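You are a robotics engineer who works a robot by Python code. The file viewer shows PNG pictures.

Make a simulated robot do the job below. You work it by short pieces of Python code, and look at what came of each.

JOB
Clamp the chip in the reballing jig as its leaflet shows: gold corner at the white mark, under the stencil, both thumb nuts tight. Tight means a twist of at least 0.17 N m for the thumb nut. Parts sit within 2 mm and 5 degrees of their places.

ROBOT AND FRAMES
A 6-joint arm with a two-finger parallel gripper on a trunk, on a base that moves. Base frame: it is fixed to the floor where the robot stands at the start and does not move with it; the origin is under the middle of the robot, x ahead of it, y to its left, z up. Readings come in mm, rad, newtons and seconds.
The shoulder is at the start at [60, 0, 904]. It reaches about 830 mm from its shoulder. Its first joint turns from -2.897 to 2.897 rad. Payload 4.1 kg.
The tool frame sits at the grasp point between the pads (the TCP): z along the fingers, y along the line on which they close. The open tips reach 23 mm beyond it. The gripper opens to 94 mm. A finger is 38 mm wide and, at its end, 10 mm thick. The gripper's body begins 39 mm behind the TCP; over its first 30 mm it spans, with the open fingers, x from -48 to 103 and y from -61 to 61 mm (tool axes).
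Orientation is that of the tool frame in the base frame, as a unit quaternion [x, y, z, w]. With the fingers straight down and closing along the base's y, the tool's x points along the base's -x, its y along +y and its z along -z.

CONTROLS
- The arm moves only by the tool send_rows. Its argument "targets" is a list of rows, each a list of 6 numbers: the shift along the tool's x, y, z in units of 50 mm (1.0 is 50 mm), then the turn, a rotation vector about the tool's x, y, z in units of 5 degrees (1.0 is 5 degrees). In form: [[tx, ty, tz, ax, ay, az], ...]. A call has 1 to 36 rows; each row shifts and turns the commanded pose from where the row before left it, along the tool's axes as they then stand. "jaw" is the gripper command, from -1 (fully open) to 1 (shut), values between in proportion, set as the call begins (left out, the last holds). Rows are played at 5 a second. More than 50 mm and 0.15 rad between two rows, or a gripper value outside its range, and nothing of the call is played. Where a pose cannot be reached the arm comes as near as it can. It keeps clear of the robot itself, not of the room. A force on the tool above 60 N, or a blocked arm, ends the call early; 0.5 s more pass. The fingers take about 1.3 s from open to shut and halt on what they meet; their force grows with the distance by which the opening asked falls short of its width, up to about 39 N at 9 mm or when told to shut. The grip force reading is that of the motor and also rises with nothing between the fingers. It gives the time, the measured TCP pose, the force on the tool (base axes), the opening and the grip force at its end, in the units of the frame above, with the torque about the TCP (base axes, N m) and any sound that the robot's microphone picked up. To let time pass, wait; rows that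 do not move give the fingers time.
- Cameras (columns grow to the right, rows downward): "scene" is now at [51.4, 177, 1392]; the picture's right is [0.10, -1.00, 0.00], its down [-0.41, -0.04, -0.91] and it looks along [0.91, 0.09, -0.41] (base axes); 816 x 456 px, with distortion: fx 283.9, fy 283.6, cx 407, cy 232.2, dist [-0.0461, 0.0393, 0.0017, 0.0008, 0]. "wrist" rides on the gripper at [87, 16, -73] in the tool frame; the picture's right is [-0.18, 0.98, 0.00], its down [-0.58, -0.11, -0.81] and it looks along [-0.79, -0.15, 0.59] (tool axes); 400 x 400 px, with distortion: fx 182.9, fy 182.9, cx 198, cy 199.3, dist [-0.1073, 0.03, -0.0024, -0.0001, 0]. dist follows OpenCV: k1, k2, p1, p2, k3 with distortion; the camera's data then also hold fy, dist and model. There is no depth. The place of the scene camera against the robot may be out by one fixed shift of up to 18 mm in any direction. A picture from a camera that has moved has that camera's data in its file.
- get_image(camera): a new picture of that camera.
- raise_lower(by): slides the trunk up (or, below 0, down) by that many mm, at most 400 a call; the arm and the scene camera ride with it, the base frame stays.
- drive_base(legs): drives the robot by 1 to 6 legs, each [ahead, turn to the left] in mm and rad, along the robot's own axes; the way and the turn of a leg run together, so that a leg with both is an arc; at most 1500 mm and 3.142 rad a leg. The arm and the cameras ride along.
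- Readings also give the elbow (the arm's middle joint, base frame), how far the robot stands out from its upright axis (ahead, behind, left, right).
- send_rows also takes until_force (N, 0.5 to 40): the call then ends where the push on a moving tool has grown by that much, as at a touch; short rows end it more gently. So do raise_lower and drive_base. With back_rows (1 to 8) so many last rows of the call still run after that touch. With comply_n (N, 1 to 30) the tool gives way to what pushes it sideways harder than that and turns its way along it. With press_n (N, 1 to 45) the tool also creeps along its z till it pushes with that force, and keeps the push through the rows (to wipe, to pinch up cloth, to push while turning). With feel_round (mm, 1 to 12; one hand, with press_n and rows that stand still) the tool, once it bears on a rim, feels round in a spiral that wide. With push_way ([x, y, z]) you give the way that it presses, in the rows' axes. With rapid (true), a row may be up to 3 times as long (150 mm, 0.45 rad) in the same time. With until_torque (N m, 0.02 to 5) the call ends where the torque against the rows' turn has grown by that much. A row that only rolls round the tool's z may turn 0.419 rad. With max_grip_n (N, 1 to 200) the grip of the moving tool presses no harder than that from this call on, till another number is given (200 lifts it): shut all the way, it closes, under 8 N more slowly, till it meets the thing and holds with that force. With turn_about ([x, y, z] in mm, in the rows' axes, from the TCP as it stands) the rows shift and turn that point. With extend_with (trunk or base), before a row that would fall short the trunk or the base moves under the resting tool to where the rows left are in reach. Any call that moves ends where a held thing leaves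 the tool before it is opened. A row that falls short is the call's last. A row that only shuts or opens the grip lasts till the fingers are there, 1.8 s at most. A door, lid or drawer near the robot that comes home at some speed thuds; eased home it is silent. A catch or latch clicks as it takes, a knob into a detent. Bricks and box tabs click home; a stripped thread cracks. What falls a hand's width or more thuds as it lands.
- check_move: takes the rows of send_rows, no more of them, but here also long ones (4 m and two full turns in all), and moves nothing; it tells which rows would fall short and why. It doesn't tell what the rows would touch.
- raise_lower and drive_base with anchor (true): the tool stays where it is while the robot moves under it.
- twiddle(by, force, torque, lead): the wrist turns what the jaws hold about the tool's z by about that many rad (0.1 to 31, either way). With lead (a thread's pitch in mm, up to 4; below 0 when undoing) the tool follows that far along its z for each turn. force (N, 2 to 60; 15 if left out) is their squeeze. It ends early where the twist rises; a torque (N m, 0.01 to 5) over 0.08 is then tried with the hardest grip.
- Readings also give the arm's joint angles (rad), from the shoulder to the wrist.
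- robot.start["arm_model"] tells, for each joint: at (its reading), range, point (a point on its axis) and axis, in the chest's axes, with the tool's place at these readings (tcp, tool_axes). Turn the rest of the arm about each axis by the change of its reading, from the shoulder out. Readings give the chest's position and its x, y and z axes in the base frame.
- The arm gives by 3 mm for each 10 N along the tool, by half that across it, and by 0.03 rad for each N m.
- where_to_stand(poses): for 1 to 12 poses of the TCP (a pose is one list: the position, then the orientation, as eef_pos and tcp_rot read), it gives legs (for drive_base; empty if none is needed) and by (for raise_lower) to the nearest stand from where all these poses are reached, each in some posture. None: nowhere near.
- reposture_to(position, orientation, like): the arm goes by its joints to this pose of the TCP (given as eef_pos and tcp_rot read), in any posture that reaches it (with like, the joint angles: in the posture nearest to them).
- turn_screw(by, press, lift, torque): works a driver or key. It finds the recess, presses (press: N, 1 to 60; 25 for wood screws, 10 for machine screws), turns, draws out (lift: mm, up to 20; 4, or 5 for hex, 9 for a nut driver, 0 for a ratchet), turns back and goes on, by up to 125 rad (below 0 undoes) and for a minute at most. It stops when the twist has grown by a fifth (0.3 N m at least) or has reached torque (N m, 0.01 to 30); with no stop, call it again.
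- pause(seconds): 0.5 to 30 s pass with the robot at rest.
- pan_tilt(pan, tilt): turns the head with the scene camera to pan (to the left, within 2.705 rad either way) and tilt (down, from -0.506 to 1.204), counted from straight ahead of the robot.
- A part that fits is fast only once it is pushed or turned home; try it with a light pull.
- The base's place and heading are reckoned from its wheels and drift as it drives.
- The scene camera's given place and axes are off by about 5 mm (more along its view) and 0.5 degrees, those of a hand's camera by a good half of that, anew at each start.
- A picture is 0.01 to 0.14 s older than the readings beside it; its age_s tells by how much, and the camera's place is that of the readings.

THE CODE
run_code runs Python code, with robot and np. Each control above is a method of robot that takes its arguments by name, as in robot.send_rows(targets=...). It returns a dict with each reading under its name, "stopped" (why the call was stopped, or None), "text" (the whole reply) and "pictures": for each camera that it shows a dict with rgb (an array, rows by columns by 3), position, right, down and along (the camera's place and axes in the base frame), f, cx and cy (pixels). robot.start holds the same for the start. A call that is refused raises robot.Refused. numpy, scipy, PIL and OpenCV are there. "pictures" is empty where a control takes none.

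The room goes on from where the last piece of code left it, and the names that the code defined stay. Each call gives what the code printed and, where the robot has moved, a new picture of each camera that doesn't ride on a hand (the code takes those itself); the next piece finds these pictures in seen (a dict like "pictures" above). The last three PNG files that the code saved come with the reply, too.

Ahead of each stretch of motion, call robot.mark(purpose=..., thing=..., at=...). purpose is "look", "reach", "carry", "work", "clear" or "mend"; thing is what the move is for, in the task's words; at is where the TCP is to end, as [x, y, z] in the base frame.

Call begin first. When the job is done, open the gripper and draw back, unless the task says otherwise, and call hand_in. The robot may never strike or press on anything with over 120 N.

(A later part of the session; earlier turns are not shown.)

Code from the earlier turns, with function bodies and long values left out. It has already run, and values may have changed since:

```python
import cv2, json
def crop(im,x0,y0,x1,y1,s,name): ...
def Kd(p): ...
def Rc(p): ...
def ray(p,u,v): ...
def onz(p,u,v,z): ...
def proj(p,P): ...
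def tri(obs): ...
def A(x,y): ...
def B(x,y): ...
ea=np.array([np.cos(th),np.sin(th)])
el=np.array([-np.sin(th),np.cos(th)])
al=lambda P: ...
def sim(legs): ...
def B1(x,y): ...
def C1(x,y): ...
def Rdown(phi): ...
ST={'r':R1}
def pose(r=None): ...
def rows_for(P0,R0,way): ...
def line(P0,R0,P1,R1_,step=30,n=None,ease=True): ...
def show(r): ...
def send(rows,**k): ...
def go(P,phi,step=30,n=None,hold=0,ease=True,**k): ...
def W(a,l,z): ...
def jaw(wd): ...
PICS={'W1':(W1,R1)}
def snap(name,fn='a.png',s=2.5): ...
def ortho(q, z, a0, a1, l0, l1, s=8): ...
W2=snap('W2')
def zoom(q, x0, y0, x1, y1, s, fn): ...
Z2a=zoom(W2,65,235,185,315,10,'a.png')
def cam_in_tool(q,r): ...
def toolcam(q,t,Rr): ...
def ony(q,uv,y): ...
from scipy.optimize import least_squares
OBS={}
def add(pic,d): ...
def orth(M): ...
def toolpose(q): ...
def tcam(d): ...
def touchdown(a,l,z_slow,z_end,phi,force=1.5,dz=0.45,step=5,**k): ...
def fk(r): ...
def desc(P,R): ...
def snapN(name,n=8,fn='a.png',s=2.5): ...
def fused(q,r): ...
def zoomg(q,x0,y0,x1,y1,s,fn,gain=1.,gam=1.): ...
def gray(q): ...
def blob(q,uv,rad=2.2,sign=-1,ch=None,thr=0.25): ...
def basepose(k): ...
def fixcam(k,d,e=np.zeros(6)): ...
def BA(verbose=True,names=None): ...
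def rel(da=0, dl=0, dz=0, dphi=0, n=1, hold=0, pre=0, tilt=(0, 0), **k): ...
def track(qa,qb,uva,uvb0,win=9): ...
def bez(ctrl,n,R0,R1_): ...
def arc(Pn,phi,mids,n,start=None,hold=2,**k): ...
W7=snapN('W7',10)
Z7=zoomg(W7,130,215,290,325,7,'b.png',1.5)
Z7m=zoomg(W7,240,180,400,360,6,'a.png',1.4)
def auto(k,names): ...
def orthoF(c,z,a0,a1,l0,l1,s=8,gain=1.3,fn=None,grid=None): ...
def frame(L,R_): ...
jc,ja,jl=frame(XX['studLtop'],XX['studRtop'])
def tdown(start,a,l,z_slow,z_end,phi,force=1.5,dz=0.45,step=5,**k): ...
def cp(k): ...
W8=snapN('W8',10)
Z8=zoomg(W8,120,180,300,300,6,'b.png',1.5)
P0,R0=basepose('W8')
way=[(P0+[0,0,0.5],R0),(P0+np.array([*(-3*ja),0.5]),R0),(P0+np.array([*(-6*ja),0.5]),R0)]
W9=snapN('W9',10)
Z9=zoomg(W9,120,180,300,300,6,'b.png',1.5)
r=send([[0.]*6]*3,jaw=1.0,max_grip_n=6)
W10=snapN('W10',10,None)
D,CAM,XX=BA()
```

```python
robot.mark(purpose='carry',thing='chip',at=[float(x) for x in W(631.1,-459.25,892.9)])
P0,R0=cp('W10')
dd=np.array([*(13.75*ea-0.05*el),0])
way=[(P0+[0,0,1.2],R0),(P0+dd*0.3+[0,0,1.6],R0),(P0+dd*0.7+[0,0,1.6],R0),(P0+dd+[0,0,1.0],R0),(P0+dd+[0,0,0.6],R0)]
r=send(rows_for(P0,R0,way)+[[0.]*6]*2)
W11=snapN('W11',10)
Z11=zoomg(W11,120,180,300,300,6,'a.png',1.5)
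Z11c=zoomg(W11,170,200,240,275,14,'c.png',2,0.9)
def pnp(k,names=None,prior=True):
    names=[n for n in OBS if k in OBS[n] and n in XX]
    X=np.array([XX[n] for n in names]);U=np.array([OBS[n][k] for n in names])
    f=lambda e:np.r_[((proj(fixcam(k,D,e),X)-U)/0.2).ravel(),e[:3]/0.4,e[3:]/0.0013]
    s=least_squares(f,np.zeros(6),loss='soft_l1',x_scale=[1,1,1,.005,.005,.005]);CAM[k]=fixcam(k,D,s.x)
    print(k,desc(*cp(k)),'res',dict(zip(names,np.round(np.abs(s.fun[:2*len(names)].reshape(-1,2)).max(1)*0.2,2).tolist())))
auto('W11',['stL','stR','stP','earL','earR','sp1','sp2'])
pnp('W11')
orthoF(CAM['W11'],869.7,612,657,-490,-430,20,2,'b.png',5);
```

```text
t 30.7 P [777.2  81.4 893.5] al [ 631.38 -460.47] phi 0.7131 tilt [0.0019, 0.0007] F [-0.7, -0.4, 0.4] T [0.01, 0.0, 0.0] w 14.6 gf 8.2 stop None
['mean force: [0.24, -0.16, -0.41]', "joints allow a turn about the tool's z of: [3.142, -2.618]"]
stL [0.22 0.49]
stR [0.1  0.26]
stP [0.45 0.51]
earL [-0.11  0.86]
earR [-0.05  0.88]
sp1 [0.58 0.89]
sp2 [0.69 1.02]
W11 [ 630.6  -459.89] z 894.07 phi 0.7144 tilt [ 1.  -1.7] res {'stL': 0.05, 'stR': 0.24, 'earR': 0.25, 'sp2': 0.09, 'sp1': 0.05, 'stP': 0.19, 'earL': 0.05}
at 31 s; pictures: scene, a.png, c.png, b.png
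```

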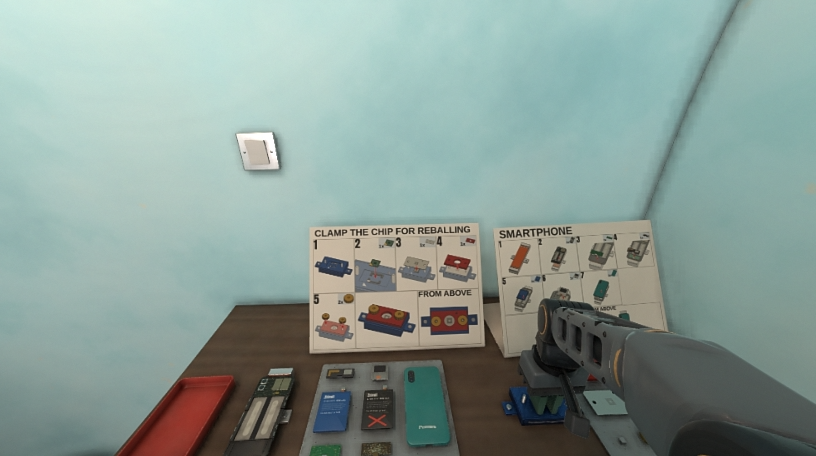

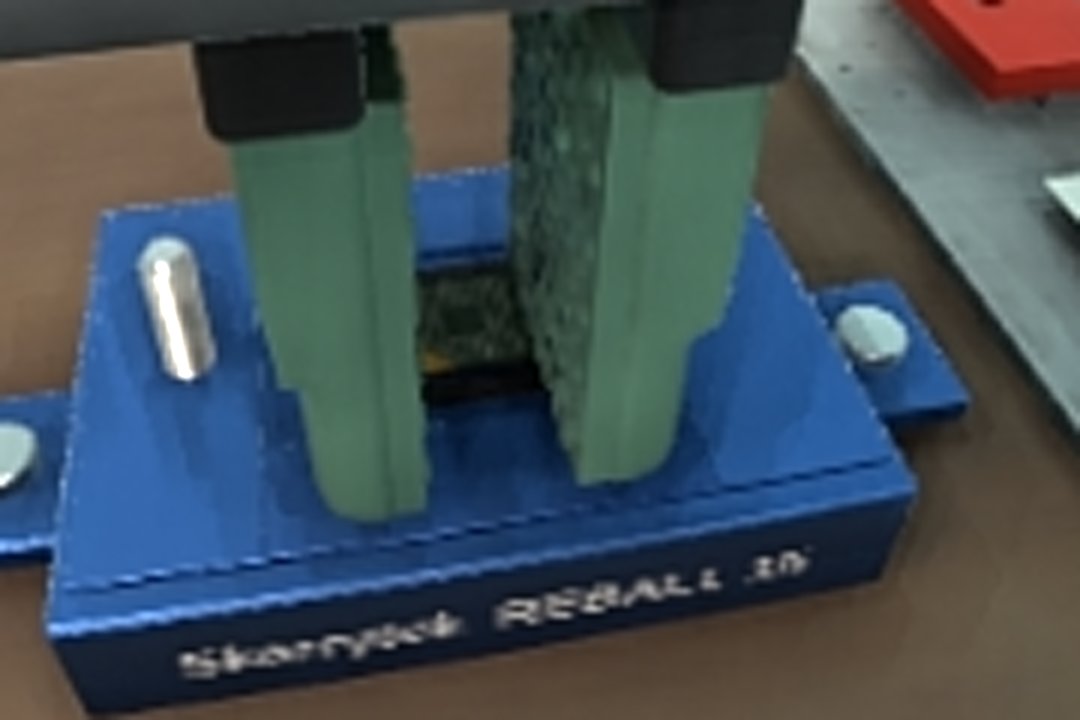

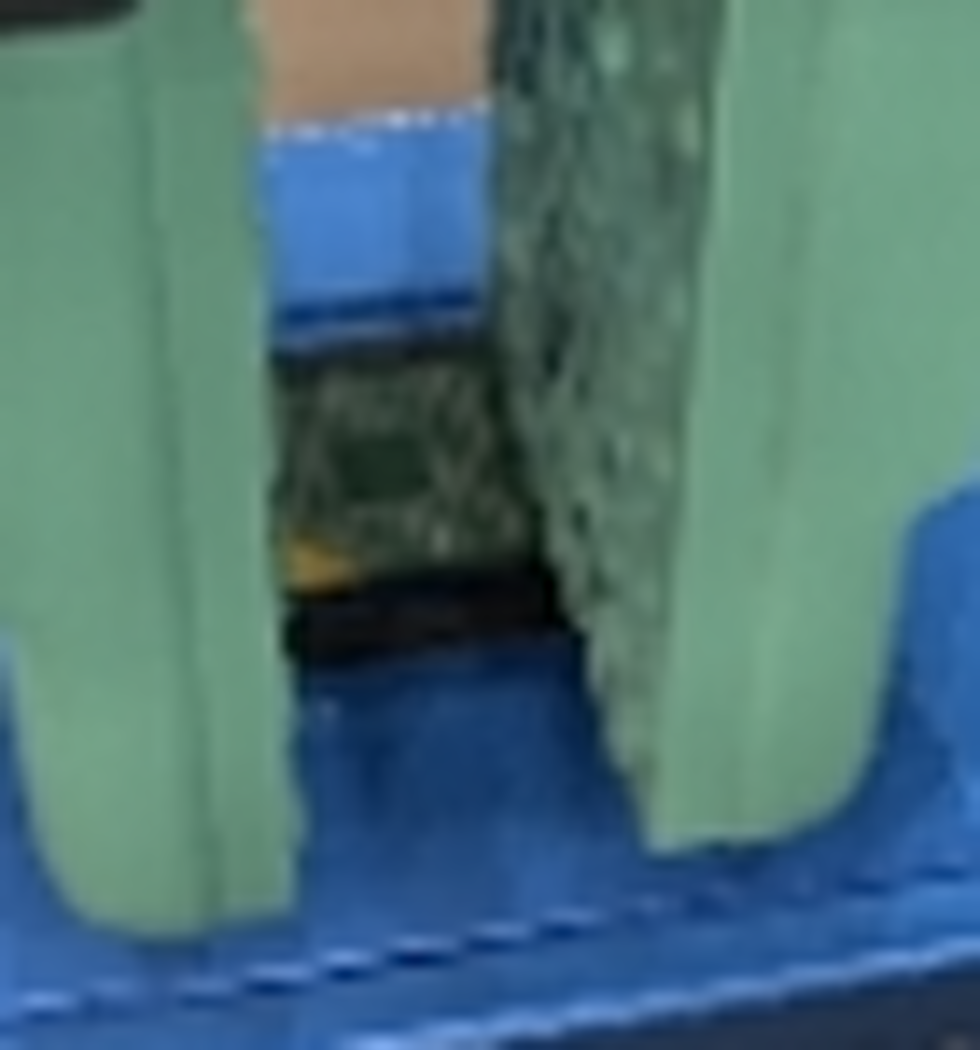

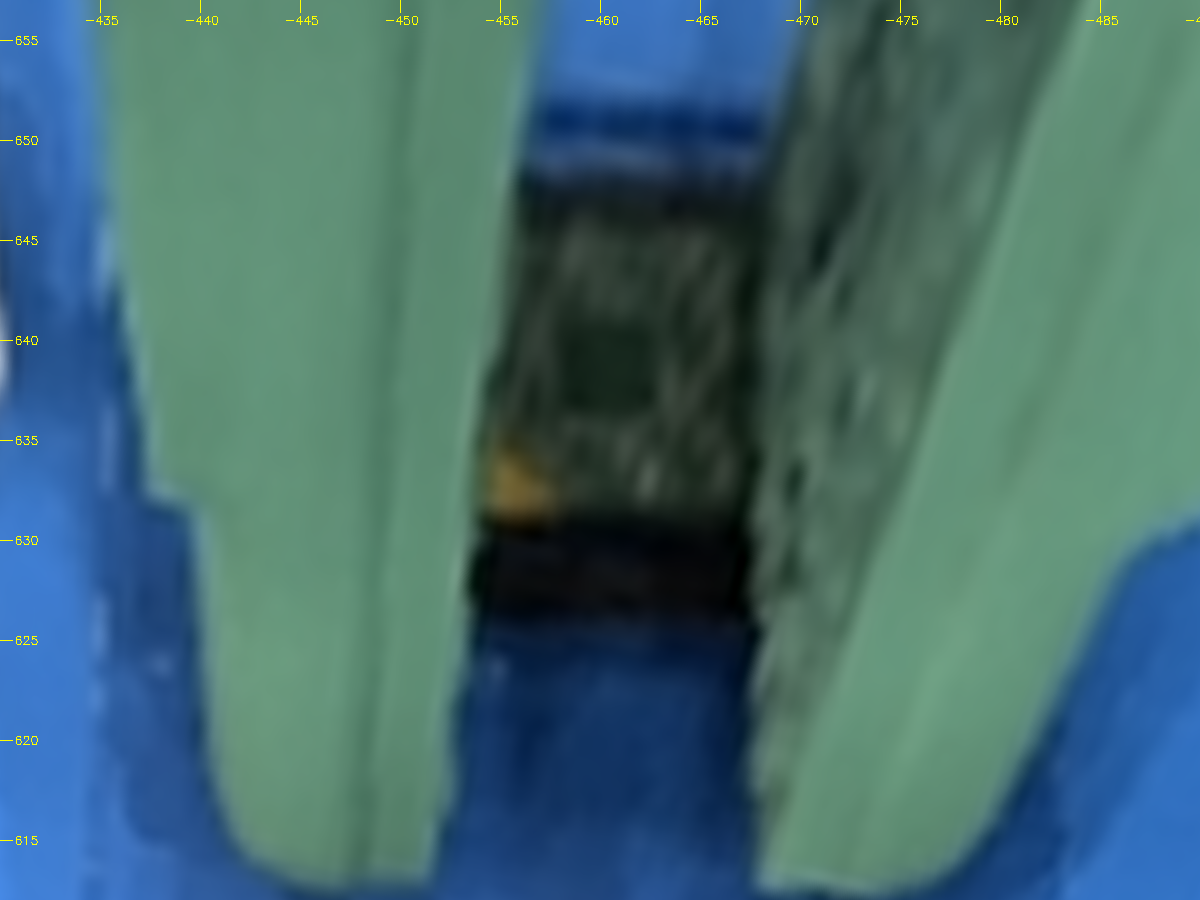

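```python
def patch(c,X,h=5,s=3):
    a,l=al(X);o=dict(c);o['rgb']=c.get('F',c['rgb'].astype('f4'))
    return ortho(o,X[2],a-h,a+h,l-h,l+h,s)
def match(cref,c,X,h=5,s=3,m=2.5):
    A_=patch(cref,X,h,s);B_=patch(c,X,h+m+1/6*0,s)
    A_=cv2.GaussianBlur(A_,(0,0),1.2);B_=cv2.GaussianBlur(B_,(0,0),1.2)
    res=cv2.matchTemplate(B_,A_,cv2.TM_CCOEFF_NORMED);j,i=np.unravel_index(res.argmax(),res.shape)
    if not(0<j<res.shape[0]-1 and 0<i<res.shape[1]-1): return None,0
    Y,Xg=np.mgrid[-1:2,-1:2];M=np.c_[np.ones(9),Xg.ravel(),Y.ravel(),Xg.ravel()**2,(Xg*Y).ravel(),Y.ravel()**2]
    k=np.linalg.lstsq(M,res[j-1:j+2,i-1:i+2].ravel(),rcond=None)[0]
    dx,dy=np.linalg.solve([[2*k[3],k[4]],[k[4],2*k[5]]],-k[1:3])
    dl=-((i+dx)/s-m);da=-((j+dy)/s-m)
    return X+np.array([*(da*ea+dl*el),0]),res.max()
def regpose(kref,k,PTS,verbose=True,m=2):
    c=CAM.get(k) or fixcam(k,D)
    for it in range(2):
        Xs,Us,ns=[],[],[]
        for n,(X,h) in PTS.items():
            Xm,sc=match(CAM[kref],c,X,h,3,m)
            if Xm is not None and sc>0.85: Xs.append(X);Us.append(proj(c,Xm)[0]);ns.append(n)
        Xs=np.array(Xs);Us=np.array(Us)
        f=lambda e:np.r_[((proj(fixcam(k,D,e),Xs)-Us)/0.15).ravel(),e[:3]/0.4,e[3:]/0.0013]
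        s=least_squares(f,np.zeros(6),loss='soft_l1',x_scale=[1,1,1,.005,.005,.005]);c=CAM[k]=fixcam(k,D,s.x)
    if verbose: print(k,desc(*cp(k)),'res',dict(zip(ns,np.round(np.abs(s.fun[:2*len(ns)].reshape(-1,2)).max(1)*0.15,2).tolist())))
c=CAM['W10']
JP={'BL':(onz(c,*Z9(116,148),868.6),5),'FL':(onz(c,*Z9(62,510),868.6),5),'FR':(onz(c,*Z9(867,393),868.6),5),'FLb':(onz(c,*Z9(101,598),850.3),4),'FRb':(onz(c,*Z9(838,482),850.3),4),
 'earRc':(onz(c,*Z9(922,322),854.3),5),'earRb':(onz(c,*Z9(858,216),854.3),5),'earR':(XX['earR'],6),'earL':(XX['earL'],6),'studL':(XX['studLtop'],4),
 'stL':(XX['stL'],5),'stR':(XX['stR'],5),'stFL':(XX['stFL'],5),'stBL':(XX['stBL'],5),'sp1':(XX['sp1'],3),'sp2':(XX['sp2'],3)}
for n,xy in {'earLf':(271,643),'earLb':(286,588)}.items(): JP[n]=(onz(c,399-(xy[0]/2.5-.3),399-(xy[1]/2.5-.3),854.3),5)
print({n:al(v[0]).round(1).tolist() for n,v in JP.items()})
print(desc(*cp('W10')))
regpose('W10','W11',JP)
```

```text
{'BL': [669.8, -415.3], 'FL': [606.7, -413.2], 'FR': [604.1, -503.3], 'FLb': [607.2, -413.2], 'FRb': [604.8, -504.0], 'earRc': [624.5, -525.9], 'earRb': [647.6, -527.6], 'earR': [636.0, -517.6], 'earL': [638.0, -400.7], 'studL': [637.9, -427.6], 'stL': [633.7, -567.5], 'stR': [633.0, -631.5], 'stFL': [610.3, -558.2], 'stBL': [656.8, -557.7], 'sp1': [574.5, -552.3], 'sp2': [569.4, -554.7], 'earLf': [627.2, -391.7], 'earLb': [649.9, -392.7]}
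[ 617.35 -459.18] z 892.90 phi 0.7132 tilt [ 1.  -2.1]
W11 [ 630.57 -459.89] z 894.07 phi 0.7139 tilt [ 1.3 -1.2] res {'BL': 0.2, 'FL': 0.32, 'FR': 0.13, 'FLb': 0.42, 'FRb': 0.31, 'earRc': 0.07, 'earRb': 0.29, 'earR': 0.1, 'earL': 0.09, 'studL': 0.04, 'stL': 0.07, 'stR': 0.09, 'stFL': 0.34, 'stBL': 0.2, 'sp1': 0.11, 'sp2': 0.25, 'earLf': 0.1, 'earLb': 0.13}
at 31 s; pictures: none, as the robot has not moved
```

```python
P0,R0=cp('W11')
dd=np.array([*(0.5*ea+0.62*el),0])
way=[(P0+dd,R0)]+[(P0+dd-[0,0,0.35*i],R0) for i in range(1,10)]
r=send(rows_for(P0,R0,way),until_force=1.4)
r=robot.pause(seconds=0.5);ST['r']=r;show(r)
W12=snapN('W12',10,None)
Z12c=zoomg(W12,170,200,240,275,14,'c.png',2,0.9)
regpose('W10','W12',JP)
orthoF(CAM['W12'],869.7,612,657,-490,-430,20,2.5,'b.png',5);
```

```text
t 32.7 P [776.8  82.  892.1] al [ 631.48 -459.75] phi 0.7131 tilt [0.0019, 0.0007] F [0.3, -0.5, 0.5] T [-0.02, 0.02, 0.02] w 14.6 gf 7.9 stop stopped in row 7: the force on the tool changed by as much as was asked; the commanded pose now lies on the row's line, as far along as the tool got
["joints allow a turn about the tool's z of: [3.142, -2.618]", "stopped in row 7: the force on the tool changed by as much as was asked; the commanded pose now lies on the row's line, as far along as the tool got"]
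t 33.2 P [776.8  82.  892.1] al [ 631.48 -459.75] phi 0.7131 tilt [0.0019, 0.0007] F [0.8, 0.2, 0.9] T [0.01, -0.02, -0.01] w 14.6 gf 8.1 stop None
['mean force: [0.11, 0.32, 0.0]']
W12 [ 631.52 -458.77] z 892.94 phi 0.7136 tilt [ 1.1 -1.3] res {'BL': 0.06, 'FL': 0.3, 'FR': 0.12, 'FLb': 0.4, 'FRb': 0.56, 'earRc': 0.08, 'earRb': 0.34, 'earR': 0.04, 'earL': 0.04, 'studL': 0.13, 'stL': 0.01, 'stR': 0.05, 'stFL': 0.09, 'stBL': 0.46, 'sp1': 0.04, 'sp2': 0.21, 'earLf': 0.09, 'earLb': 0.21}
at 33 s; pictures: scene, c.png, b.png
```

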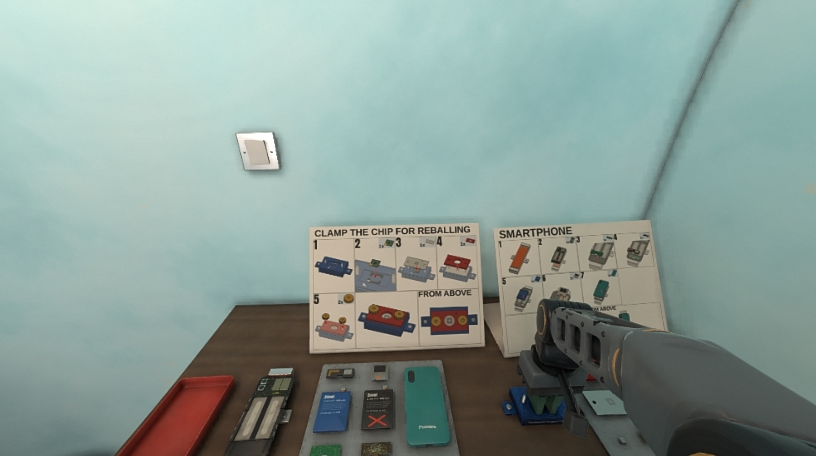

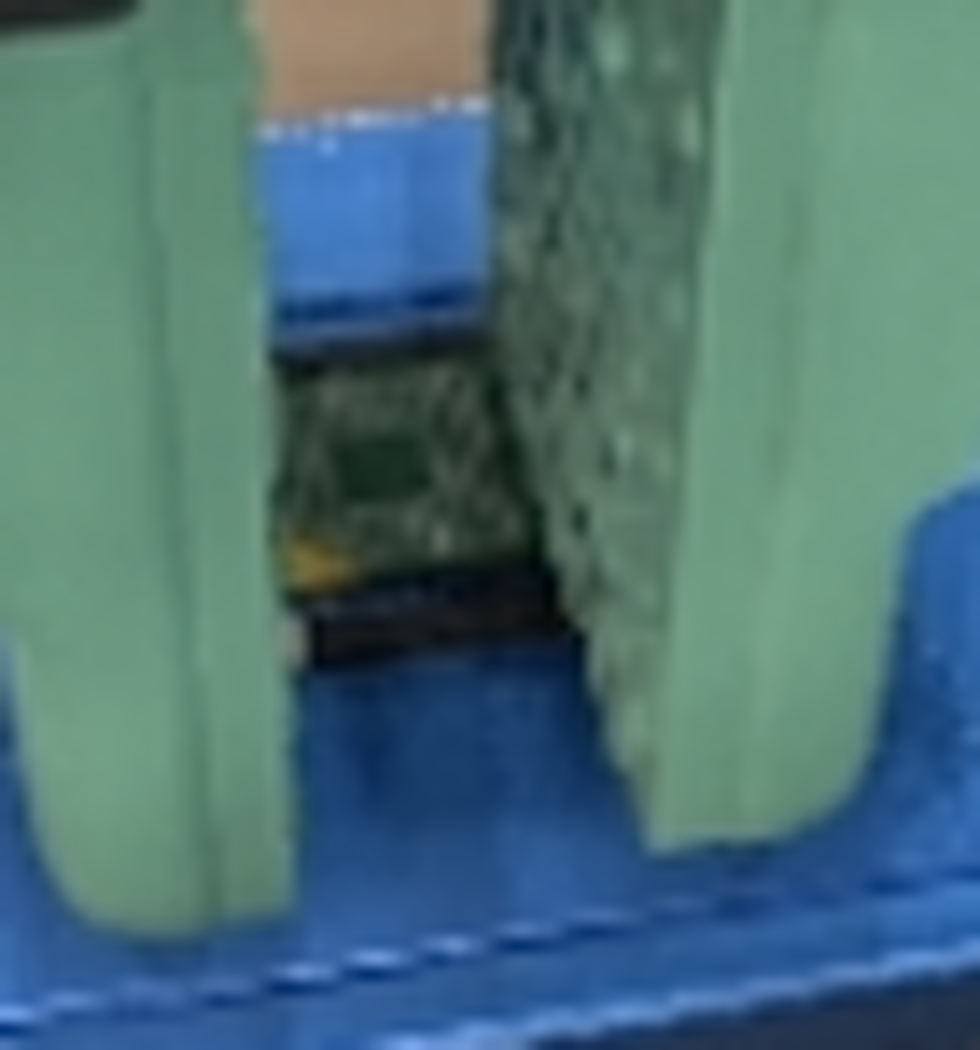

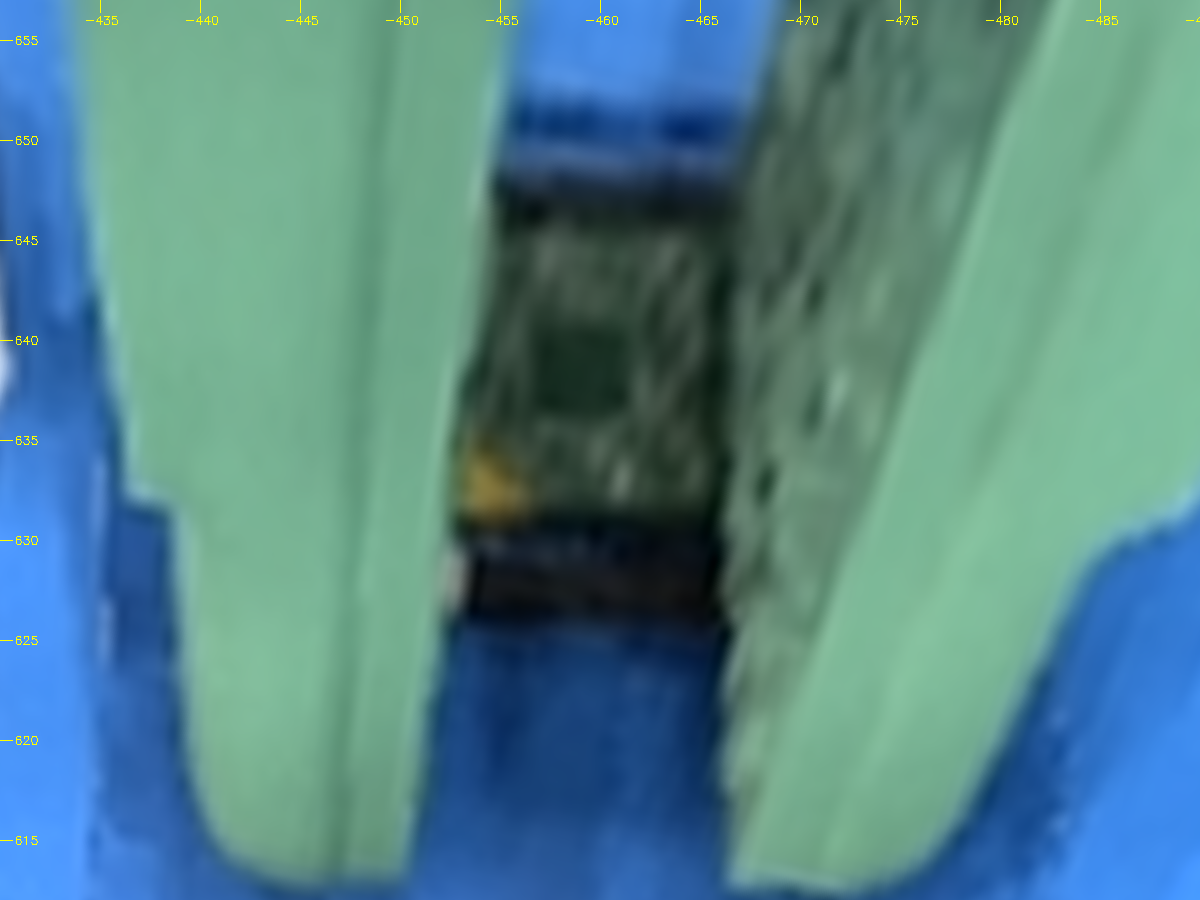

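```python
r=rel(da=-0.4,dl=-0.45,n=1,hold=2)
W13=snapN('W13',10,None)
Z13c=zoomg(W13,170,200,240,275,14,'c.png',2,0.9)
regpose('W10','W13',JP)
orthoF(CAM['W13'],869.7,612,657,-490,-430,20,2.5,'b.png',5);
```

```text
t 33.8 P [776.8  82.1 892.1] al [ 631.55 -459.68] phi 0.7131 tilt [0.0019, 0.0007] F [-0.2, 0.8, -0.3] T [0.0, -0.01, 0.0] w 14.6 gf 7.4 stop None
['mean force: [-0.34, -0.14, 0.04]', "joints allow a turn about the tool's z of: [3.142, -2.618]"]
W13 [ 631.45 -459.73] z 892.90 phi 0.7136 tilt [ 0.6 -1.5] res {'BL': 0.05, 'FL': 0.37, 'FR': 0.14, 'FLb': 0.51, 'FRb': 0.32, 'earRc': 0.09, 'earRb': 0.4, 'earR': 0.09, 'earL': 0.08, 'studL': 0.15, 'stL': 0.08, 'stR': 0.28, 'stFL': 0.34, 'stBL': 0.26, 'sp1': 0.16, 'sp2': 0.23, 'earLf': 0.13, 'earLb': 0.18}
at 34 s; pictures: scene, c.png, b.png
```

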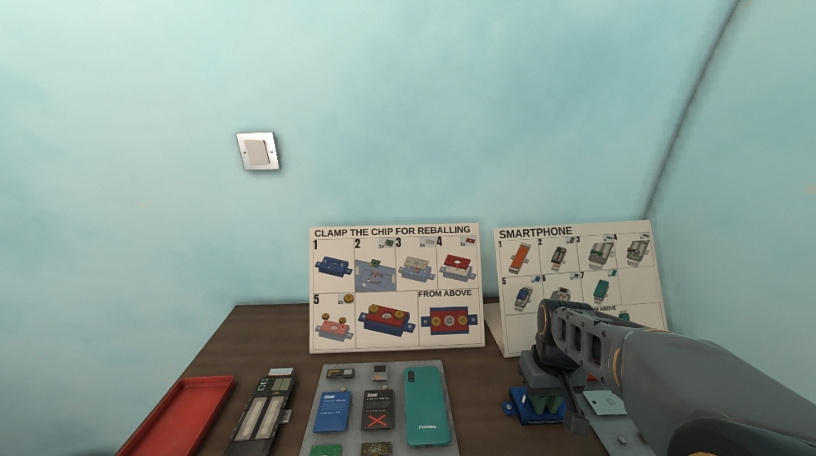

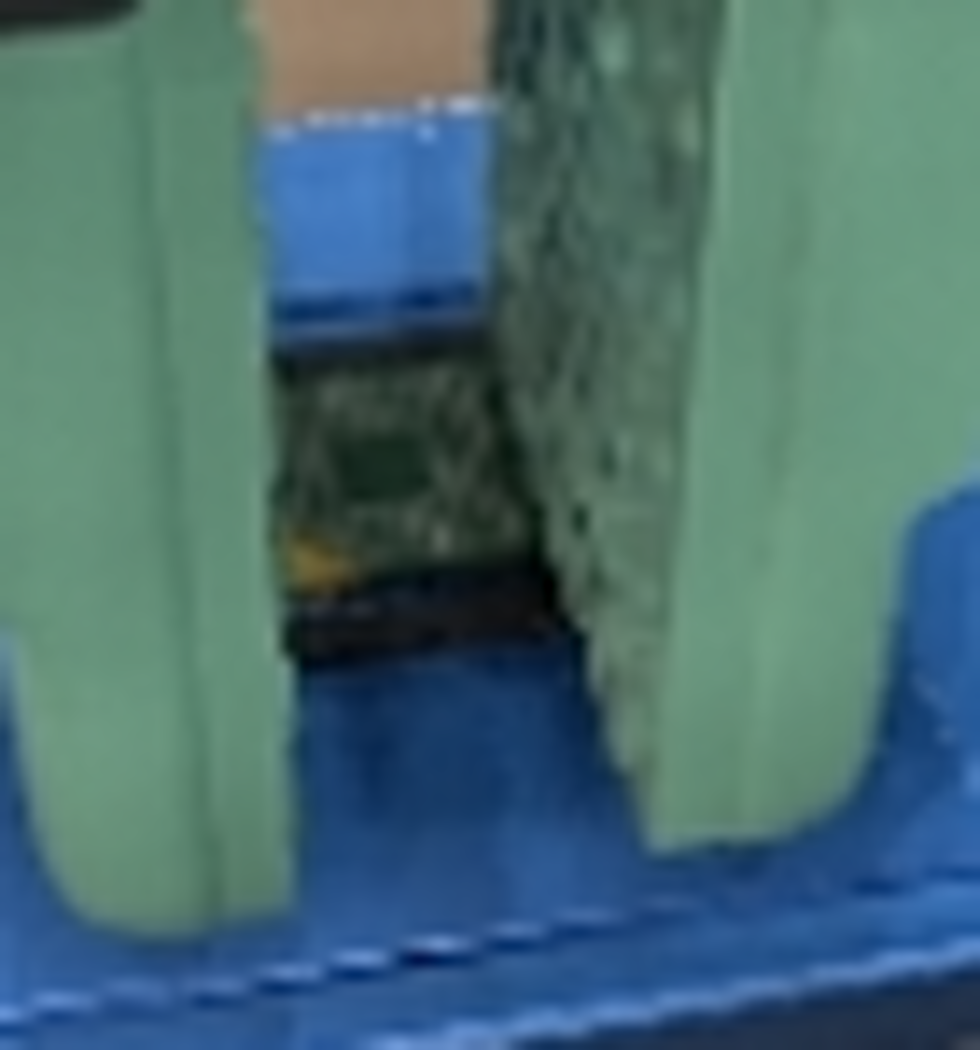

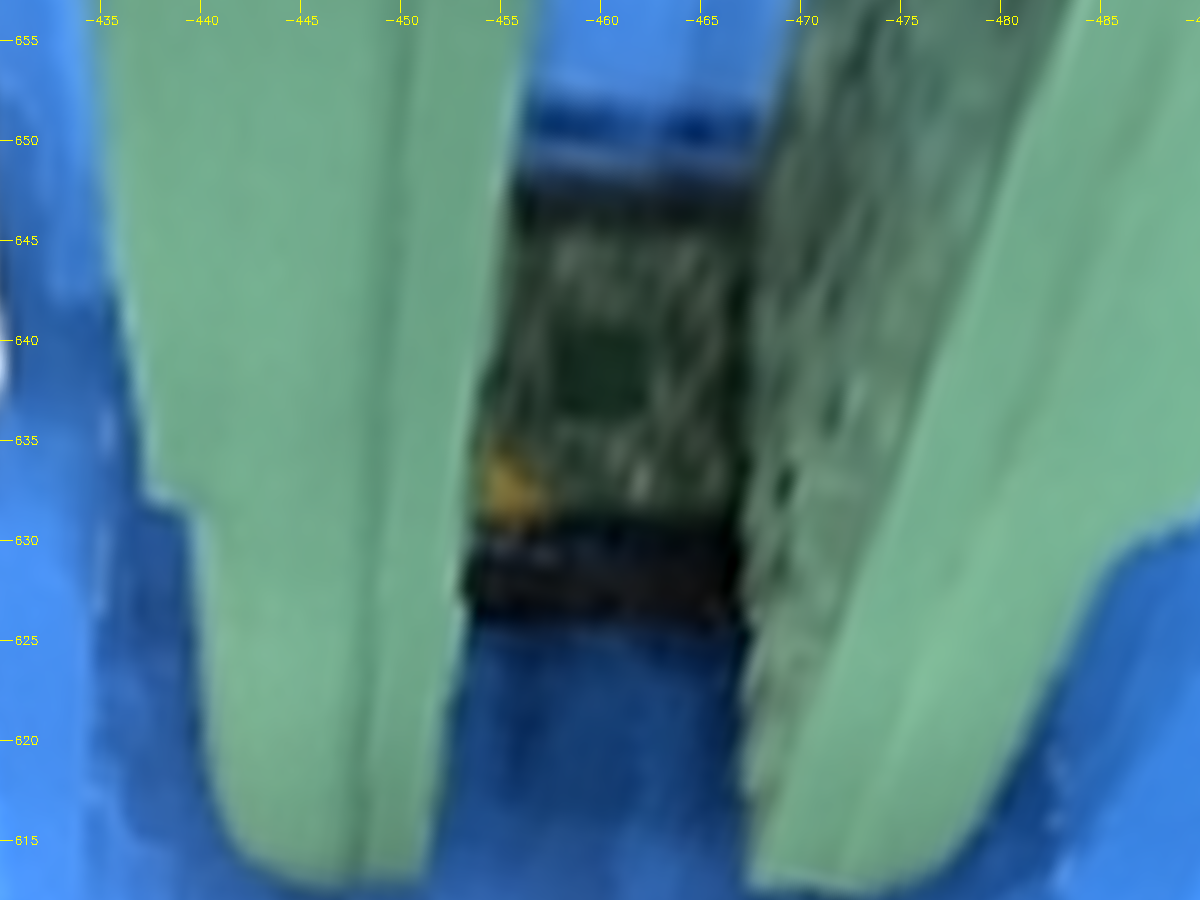

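```python
r=rel(da=-0.25,dl=0.25,n=1,hold=2)
W14=snapN('W14',10,None)
regpose('W10','W14',JP)
orthoF(CAM['W14'],869.7,612,657,-490,-430,20,2.5,'b.png',5);
for k in('W10','W11','W12','W13','W14'):
    q,r_=PICS[k];print(k,r_['joint angles'],r_['eef_pos'],q['position'])
```

```text
t 34.5 P [777.6  81.6 892. ] al [ 631.81 -460.59] phi 0.7131 tilt [0.0019, 0.0007] F [-0.4, 0.3, -0.5] T [0.01, 0.02, -0.02] w 14.6 gf 7.8 stop None
['mean force: [-0.03, 0.04, 0.06]', "joints allow a turn about the tool's z of: [3.142, -2.618]"]
W14 [ 630.46 -459.64] z 892.91 phi 0.7133 tilt [ 1.  -1.5] res {'BL': 0.09, 'FL': 0.3, 'FR': 0.11, 'FLb': 0.43, 'FRb': 0.19, 'earRc': 0.03, 'earRb': 0.41, 'earR': 0.08, 'earL': 0.04, 'studL': 0.18, 'stL': 0.01, 'stR': 0.2, 'stFL': 0.3, 'stBL': 0.34, 'sp1': 0.12, 'sp2': 0.17, 'earLf': 0.01, 'earLb': 0.11}
W10 [0.129, 0.012, 0.0, 2.112, -0.002, 1.019, -0.269] [765.4, 73.8, 893.5] [690.9  27.8 966.4]
W11 [0.12, 0.049, 0.0, 2.065, -0.002, 1.028, -0.262] [777.2, 81.4, 893.5] [700.9  37.4 968.7]
W12 [0.117, 0.052, 0.0, 2.065, -0.002, 1.025, -0.257] [776.8, 82.0, 892.1] [699.3  37.8 966.6]
W13 [0.12, 0.054, 0.0, 2.063, -0.002, 1.025, -0.26] [776.8, 82.1, 892.1] [701.7  38.1 966.4]
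W14 [0.12, 0.051, 0.0, 2.066, -0.002, 1.025, -0.26] [777.6, 81.6, 892.0] [699.7  36.4 965.9]
at 35 s; pictures: scene, b.png
```

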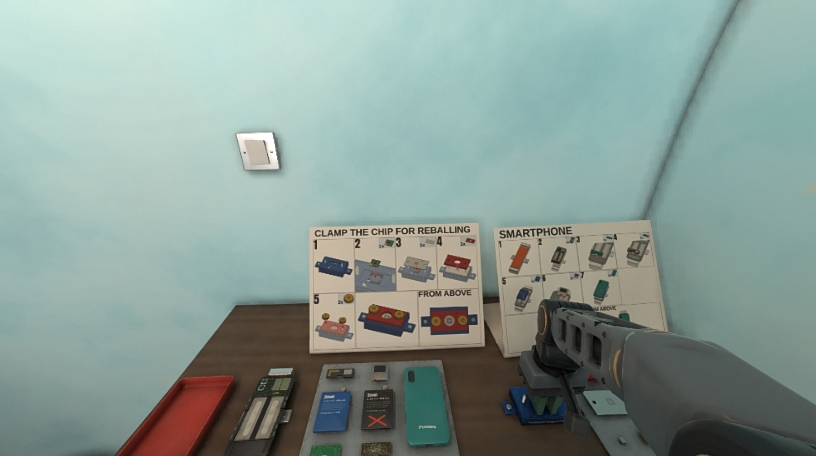

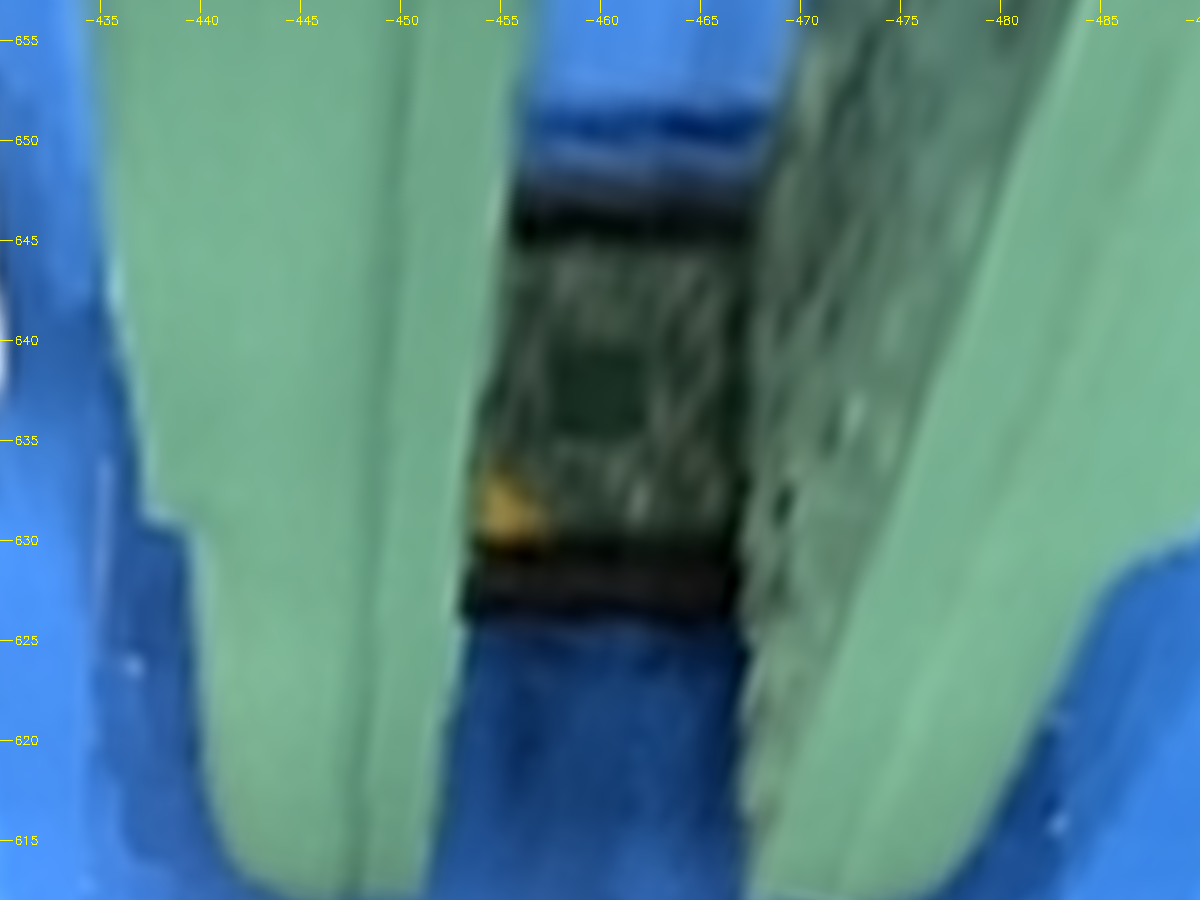

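```python
P10,R10=cp('W10');chipT=R10.T@(W(623.55,-459.25,870.2)-P10);print(chipT)
def chip_err(k):
    P,R=cp(k);X=P+R@chipT;print(k,'chip err',al(X)-[637.3,-459.3],'bottom above top %.2f'%(X[2]-870.2))
for k in('W11','W12','W13','W14'): chip_err(k)
hx=np.array([np.cos(.572),np.sin(.572)]);hy=np.array([-hx[1],hx[0]])
dxy=0.75*hx-0.34*hy;om=0.021*ea+0.015*el
r=rel(da=dxy@ea,dl=dxy@el,dz=1.0,tilt=om,n=2,hold=2)
W15=snapN('W15',10,None)
regpose('W10','W15',JP);chip_err('W15')
orthoF(CAM['W15'],869.7,612,657,-490,-430,20,2.5,'b.png',5);
```

```text
[-6.21  0.12 22.69]
W11 chip err [-0.52 -0.64] bottom above top 1.18
W12 chip err [0.43 0.48] bottom above top 0.04
W13 chip err [ 0.34 -0.47] bottom above top 0.01
W14 chip err [-0.63 -0.4 ] bottom above top 0.01
t 35.4 P [777.8  82.2 893.9] al [ 632.36 -460.28] phi 0.7151 tilt [-0.0206, 0.0094] F [0.3, -0.2, 0.5] T [0.0, 0.0, 0.0] w 14.6 gf 7.9 stop None
['mean force: [0.24, -0.23, 0.23]', "joints allow a turn about the tool's z of: [3.142, -2.618]"]
W15 [ 631.42 -460.14] z 893.97 phi 0.7134 tilt [-19.8  10.7] res {'BL': 0.22, 'FL': 0.31, 'FR': 0.12, 'FLb': 0.67, 'FRb': 0.21, 'earRc': 0.07, 'earRb': 0.39, 'earR': 0.16, 'earL': 0.08, 'studL': 0.09, 'stL': 0.07, 'stR': 0.1, 'stFL': 0.28, 'stBL': 0.28, 'sp1': 0.05, 'sp2': 0.28, 'earLf': 0.12, 'earLb': 0.17}
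W15 chip err [ 0.16 -0.37] bottom above top 1.04
at 35 s; pictures: scene, b.png
```

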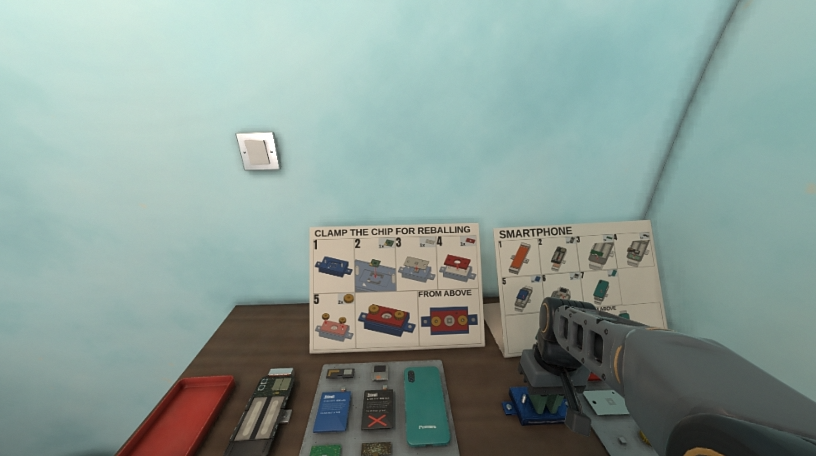

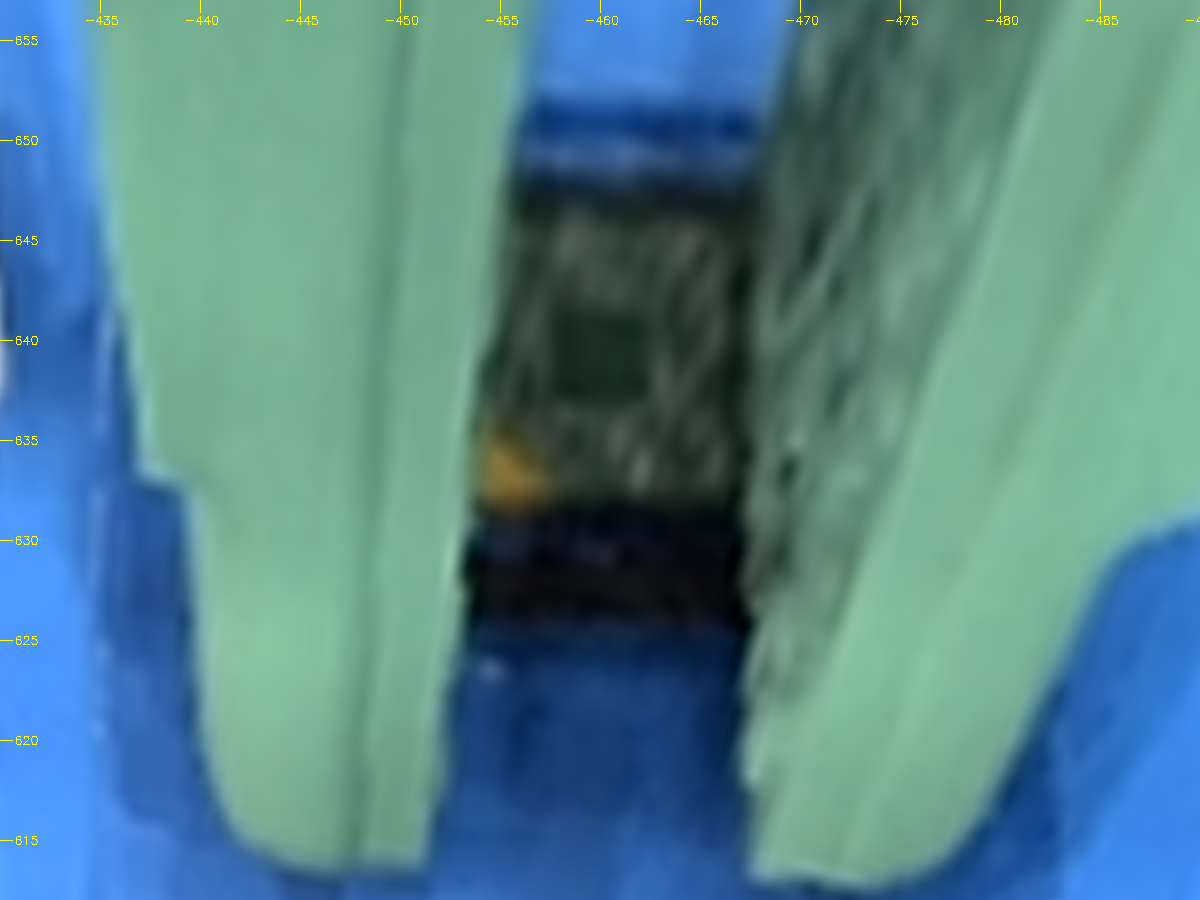

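```python
import matplotlib;matplotlib.use('Agg');import matplotlib.pyplot as plt
def sample(c,P):
    uv=proj(c,P);F=c.get('F',c['rgb'].astype('f4'))
    return cv2.remap(F,uv[:,0].astype('f4')[None],uv[:,1].astype('f4')[None],cv2.INTER_CUBIC)[0]
phiJ=0.7135;ja=np.array([np.cos(phiJ),np.sin(phiJ),0]);jl=np.array([-ja[1],ja[0],0]);J0=W(637.3,-459.3,869.7)
def prof(c,axis,ts,others,z=0):
    e1,e2=(jl,ja) if axis=='l' else (ja,jl)
    return np.mean([sample(c,J0+[0,0,z]+np.outer(ts,e1)+o*e2) for o in others],0)
fig,ax=plt.subplots(3,1,figsize=(12,11));ts=np.arange(-14,14,.05)
for k in('W7','W2'):
  for nm,o in(('back',np.arange(4.5,6.6,.25)),('front',np.arange(-6,-4,.25))):
    p_=prof(CAM[k],'l',ts,o)[:,2];ax[0].plot(ts,p_,label=k+nm)
    h=(np.median(p_[np.abs(ts)<5])+np.percentile(p_,8))/2;i=np.where(np.diff(np.sign(p_-h)))[0];print(k,nm,ts[i])
  p_=prof(CAM[k],'a',ts,np.arange(-5,4,.25))[:,2];ax[1].plot(ts,p_,label=k)
  h=(np.median(p_[np.abs(ts)<5])+np.percentile(p_,8))/2;i=np.where(np.diff(np.sign(p_-h)))[0];print(k,'a',ts[i])
for k in('W9','W10'):
    p_=prof(CAM[k],'l',ts,np.arange(4,6.1,.25))[:,2];ax[2].plot(ts,p_,label=k+' arm')
p_=prof(CAM['W9'],'l',ts,np.arange(-17,-13,.25),1.0)[:,2];ax[2].plot(ts,p_,label='W9 chip')
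for a_ in ax: a_.legend();a_.grid();a_.set_xticks(range(-14,15))
plt.tight_layout();plt.savefig('a.png');plt.close()
```

```text
Traceback (most recent call last):
  File "code36", line 2, in <module>
    import matplotlib;matplotlib.use('Agg');import matplotlib.pyplot as plt
    ^^^^^^^^^^^^^^^^^
ModuleNotFoundError: No module named 'matplotlib'
at 35 s; pictures: none, as the robot has not moved
```

```python
def sample(c,P):
    uv=proj(c,P);F=c.get('F',c['rgb'].astype('f4'))
    return cv2.remap(F,uv[:,0].astype('f4')[None],uv[:,1].astype('f4')[None],cv2.INTER_CUBIC)[0]
phiJ=0.7135;ja=np.array([np.cos(phiJ),np.sin(phiJ),0]);jl=np.array([-ja[1],ja[0],0]);J0=W(637.3,-459.3,869.7)
def prof(c,axis,ts,others,z=0,O=None):
    e1,e2=(jl,ja) if axis=='l' else (ja,jl);O=J0 if O is None else O
    return np.mean([sample(c,O+[0,0,z]+np.outer(ts,e1)+o*e2) for o in others],0)
def edges(p_,ts,frac=0.35):
    g=np.gradient(cv2.GaussianBlur(p_[None].astype('f4'),(0,0),4)[0],ts);a=np.abs(g)
    return [(round(float(ts[i]),2),round(float(g[i]))) for i in range(1,len(a)-1) if a[i]>a[i-1] and a[i]>=a[i+1] and a[i]>frac*a.max()]
ts=np.arange(-14,14,.05)
for k in('W7','W2'):
  for nm,o in(('back',np.arange(4.5,6.6,.25)),('front',np.arange(-6,-4,.25))):
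    print(k,nm,edges(prof(CAM[k],'l',ts,o)[:,2],ts))
  print(k,'a',edges(prof(CAM[k],'a',ts,np.arange(-5,4,.25))[:,2],ts))
for k in('W9','W10'):
    print(k,'arm',edges(prof(CAM[k],'l',ts,np.arange(4,6.1,.25))[:,2],ts))
    print(k,'a',edges(prof(CAM[k],'a',np.arange(-26,16,.05),np.arange(-5,1,.25))[:,2],np.arange(-26,16,.05),.2))
print('W9 chip',edges(prof(CAM['W9'],'l',ts,np.arange(-18,-14,.25),1.0)[:,2],ts))
for k in('W9','W10','W15'):
    o=-13.75 if k!='W15' else 0; z=1.0 if k!='W15' else 2.04
    print(k,'centre square',edges(prof(CAM[k],'l',np.arange(-4.5,4.5,.05),o+np.arange(-1.5,1.6,.25),z)[:,1],np.arange(-4.5,4.5,.05),.5))
```

```text
W7 back [(-11.0, -35), (-7.65, 38), (7.9, -38), (9.55, 15), (10.75, 32)]
W7 front [(-11.1, -33), (-7.85, 48), (7.95, -45), (10.9, 37)]
W7 a [(-11.2, -40), (-8.05, 33), (7.5, -40), (11.25, 24), (13.35, -16)]
W2 back [(-11.5, -29), (-7.55, 22), (7.45, -25), (10.85, 23)]
W2 front [(-11.25, -29), (-8.1, 20), (7.4, -43), (10.65, 23), (11.7, 20)]
W2 a [(-11.6, -24), (-7.85, 19), (7.25, -18), (11.35, 14)]
W9 arm [(-12.65, 20), (-10.9, -33), (-7.95, 44), (6.65, -24)]
W9 a [(-21.5, -25), (-19.85, 9), (-15.4, -8), (-5.35, 32), (6.95, -38), (10.8, 25), (12.65, -15), (14.3, 22)]
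W10 arm [(-13.1, 17), (-9.55, -26), (-7.95, 45), (2.75, -18)]
W10 a [(-21.5, -20), (-19.6, 8), (-5.3, 30), (6.95, -37), (10.85, 24), (12.7, -16), (14.35, 22)]
W9 chip [(-10.2, -13), (-8.2, -13), (-6.85, 10), (-5.85, 6), (-4.55, 9), (-3.65, -11), (-2.65, -7), (1.6, 9), (5.35, 8), (6.4, 17), (7.65, 15)]
W9 centre square [(-3.4, -17), (1.5, 13)]
W10 centre square [(-3.75, 9), (-2.75, -13), (2.15, 12)]
W15 centre square [(-3.9, 9), (-2.85, -13), (2.05, 12)]
at 35 s; pictures: none, as the robot has not moved
```

```python
chipT=R10.T@(W(623.3,-459.3,870.3)-P10)
def chip_err(k):
    P,R=cp(k);X=P+R@chipT;print(k,'chip err',al(X)-[637.45,-459.35],'bottom above top %.2f'%(X[2]-870.3))
chip_err('W15')
r=rel(tilt=0.011*ea-0.009*el,n=1,hold=2)
W16=snapN('W16',10,None)
regpose('W10','W16',JP);chip_err('W16')
print('centre square',edges(prof(CAM['W16'],'l',np.arange(-4.5,4.5,.05),np.arange(-1.5,1.6,.25),2.2)[:,1],np.arange(-4.5,4.5,.05),.5))
orthoF(CAM['W16'],869.7,612,657,-490,-430,20,2.5,'b.png',5);
```

```text
W15 chip err [-0.24 -0.37] bottom above top 1.04
t 36.1 P [777.8  82.1 893.8] al [ 632.29 -460.35] phi 0.7132 tilt [-0.0266, 0.02] F [-0.5, 0.3, -0.7] T [0.0, -0.01, 0.02] w 14.6 gf 7.7 stop None
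['mean force: [0.28, 0.31, 0.14]', "joints allow a turn about the tool's z of: [3.316, -2.618]"]
W16 [ 631.34 -460.16] z 893.90 phi 0.7147 tilt [-27.6  20.5] res {'BL': 0.14, 'FL': 0.3, 'FR': 0.03, 'FLb': 0.8, 'FRb': 0.36, 'earRc': 0.13, 'earRb': 0.29, 'earR': 0.11, 'earL': 0.13, 'studL': 0.13, 'stL': 0.11, 'stR': 0.08, 'stFL': 0.12, 'stBL': 0.13, 'sp1': 0.14, 'sp2': 0.22, 'earLf': 0.18, 'earLb': 0.16}
W16 chip err [-0.3 -0.1] bottom above top 0.98
centre square [(-3.6, 10), (-2.55, -12), (2.3, 12)]
at 36 s; pictures: scene, b.png
```

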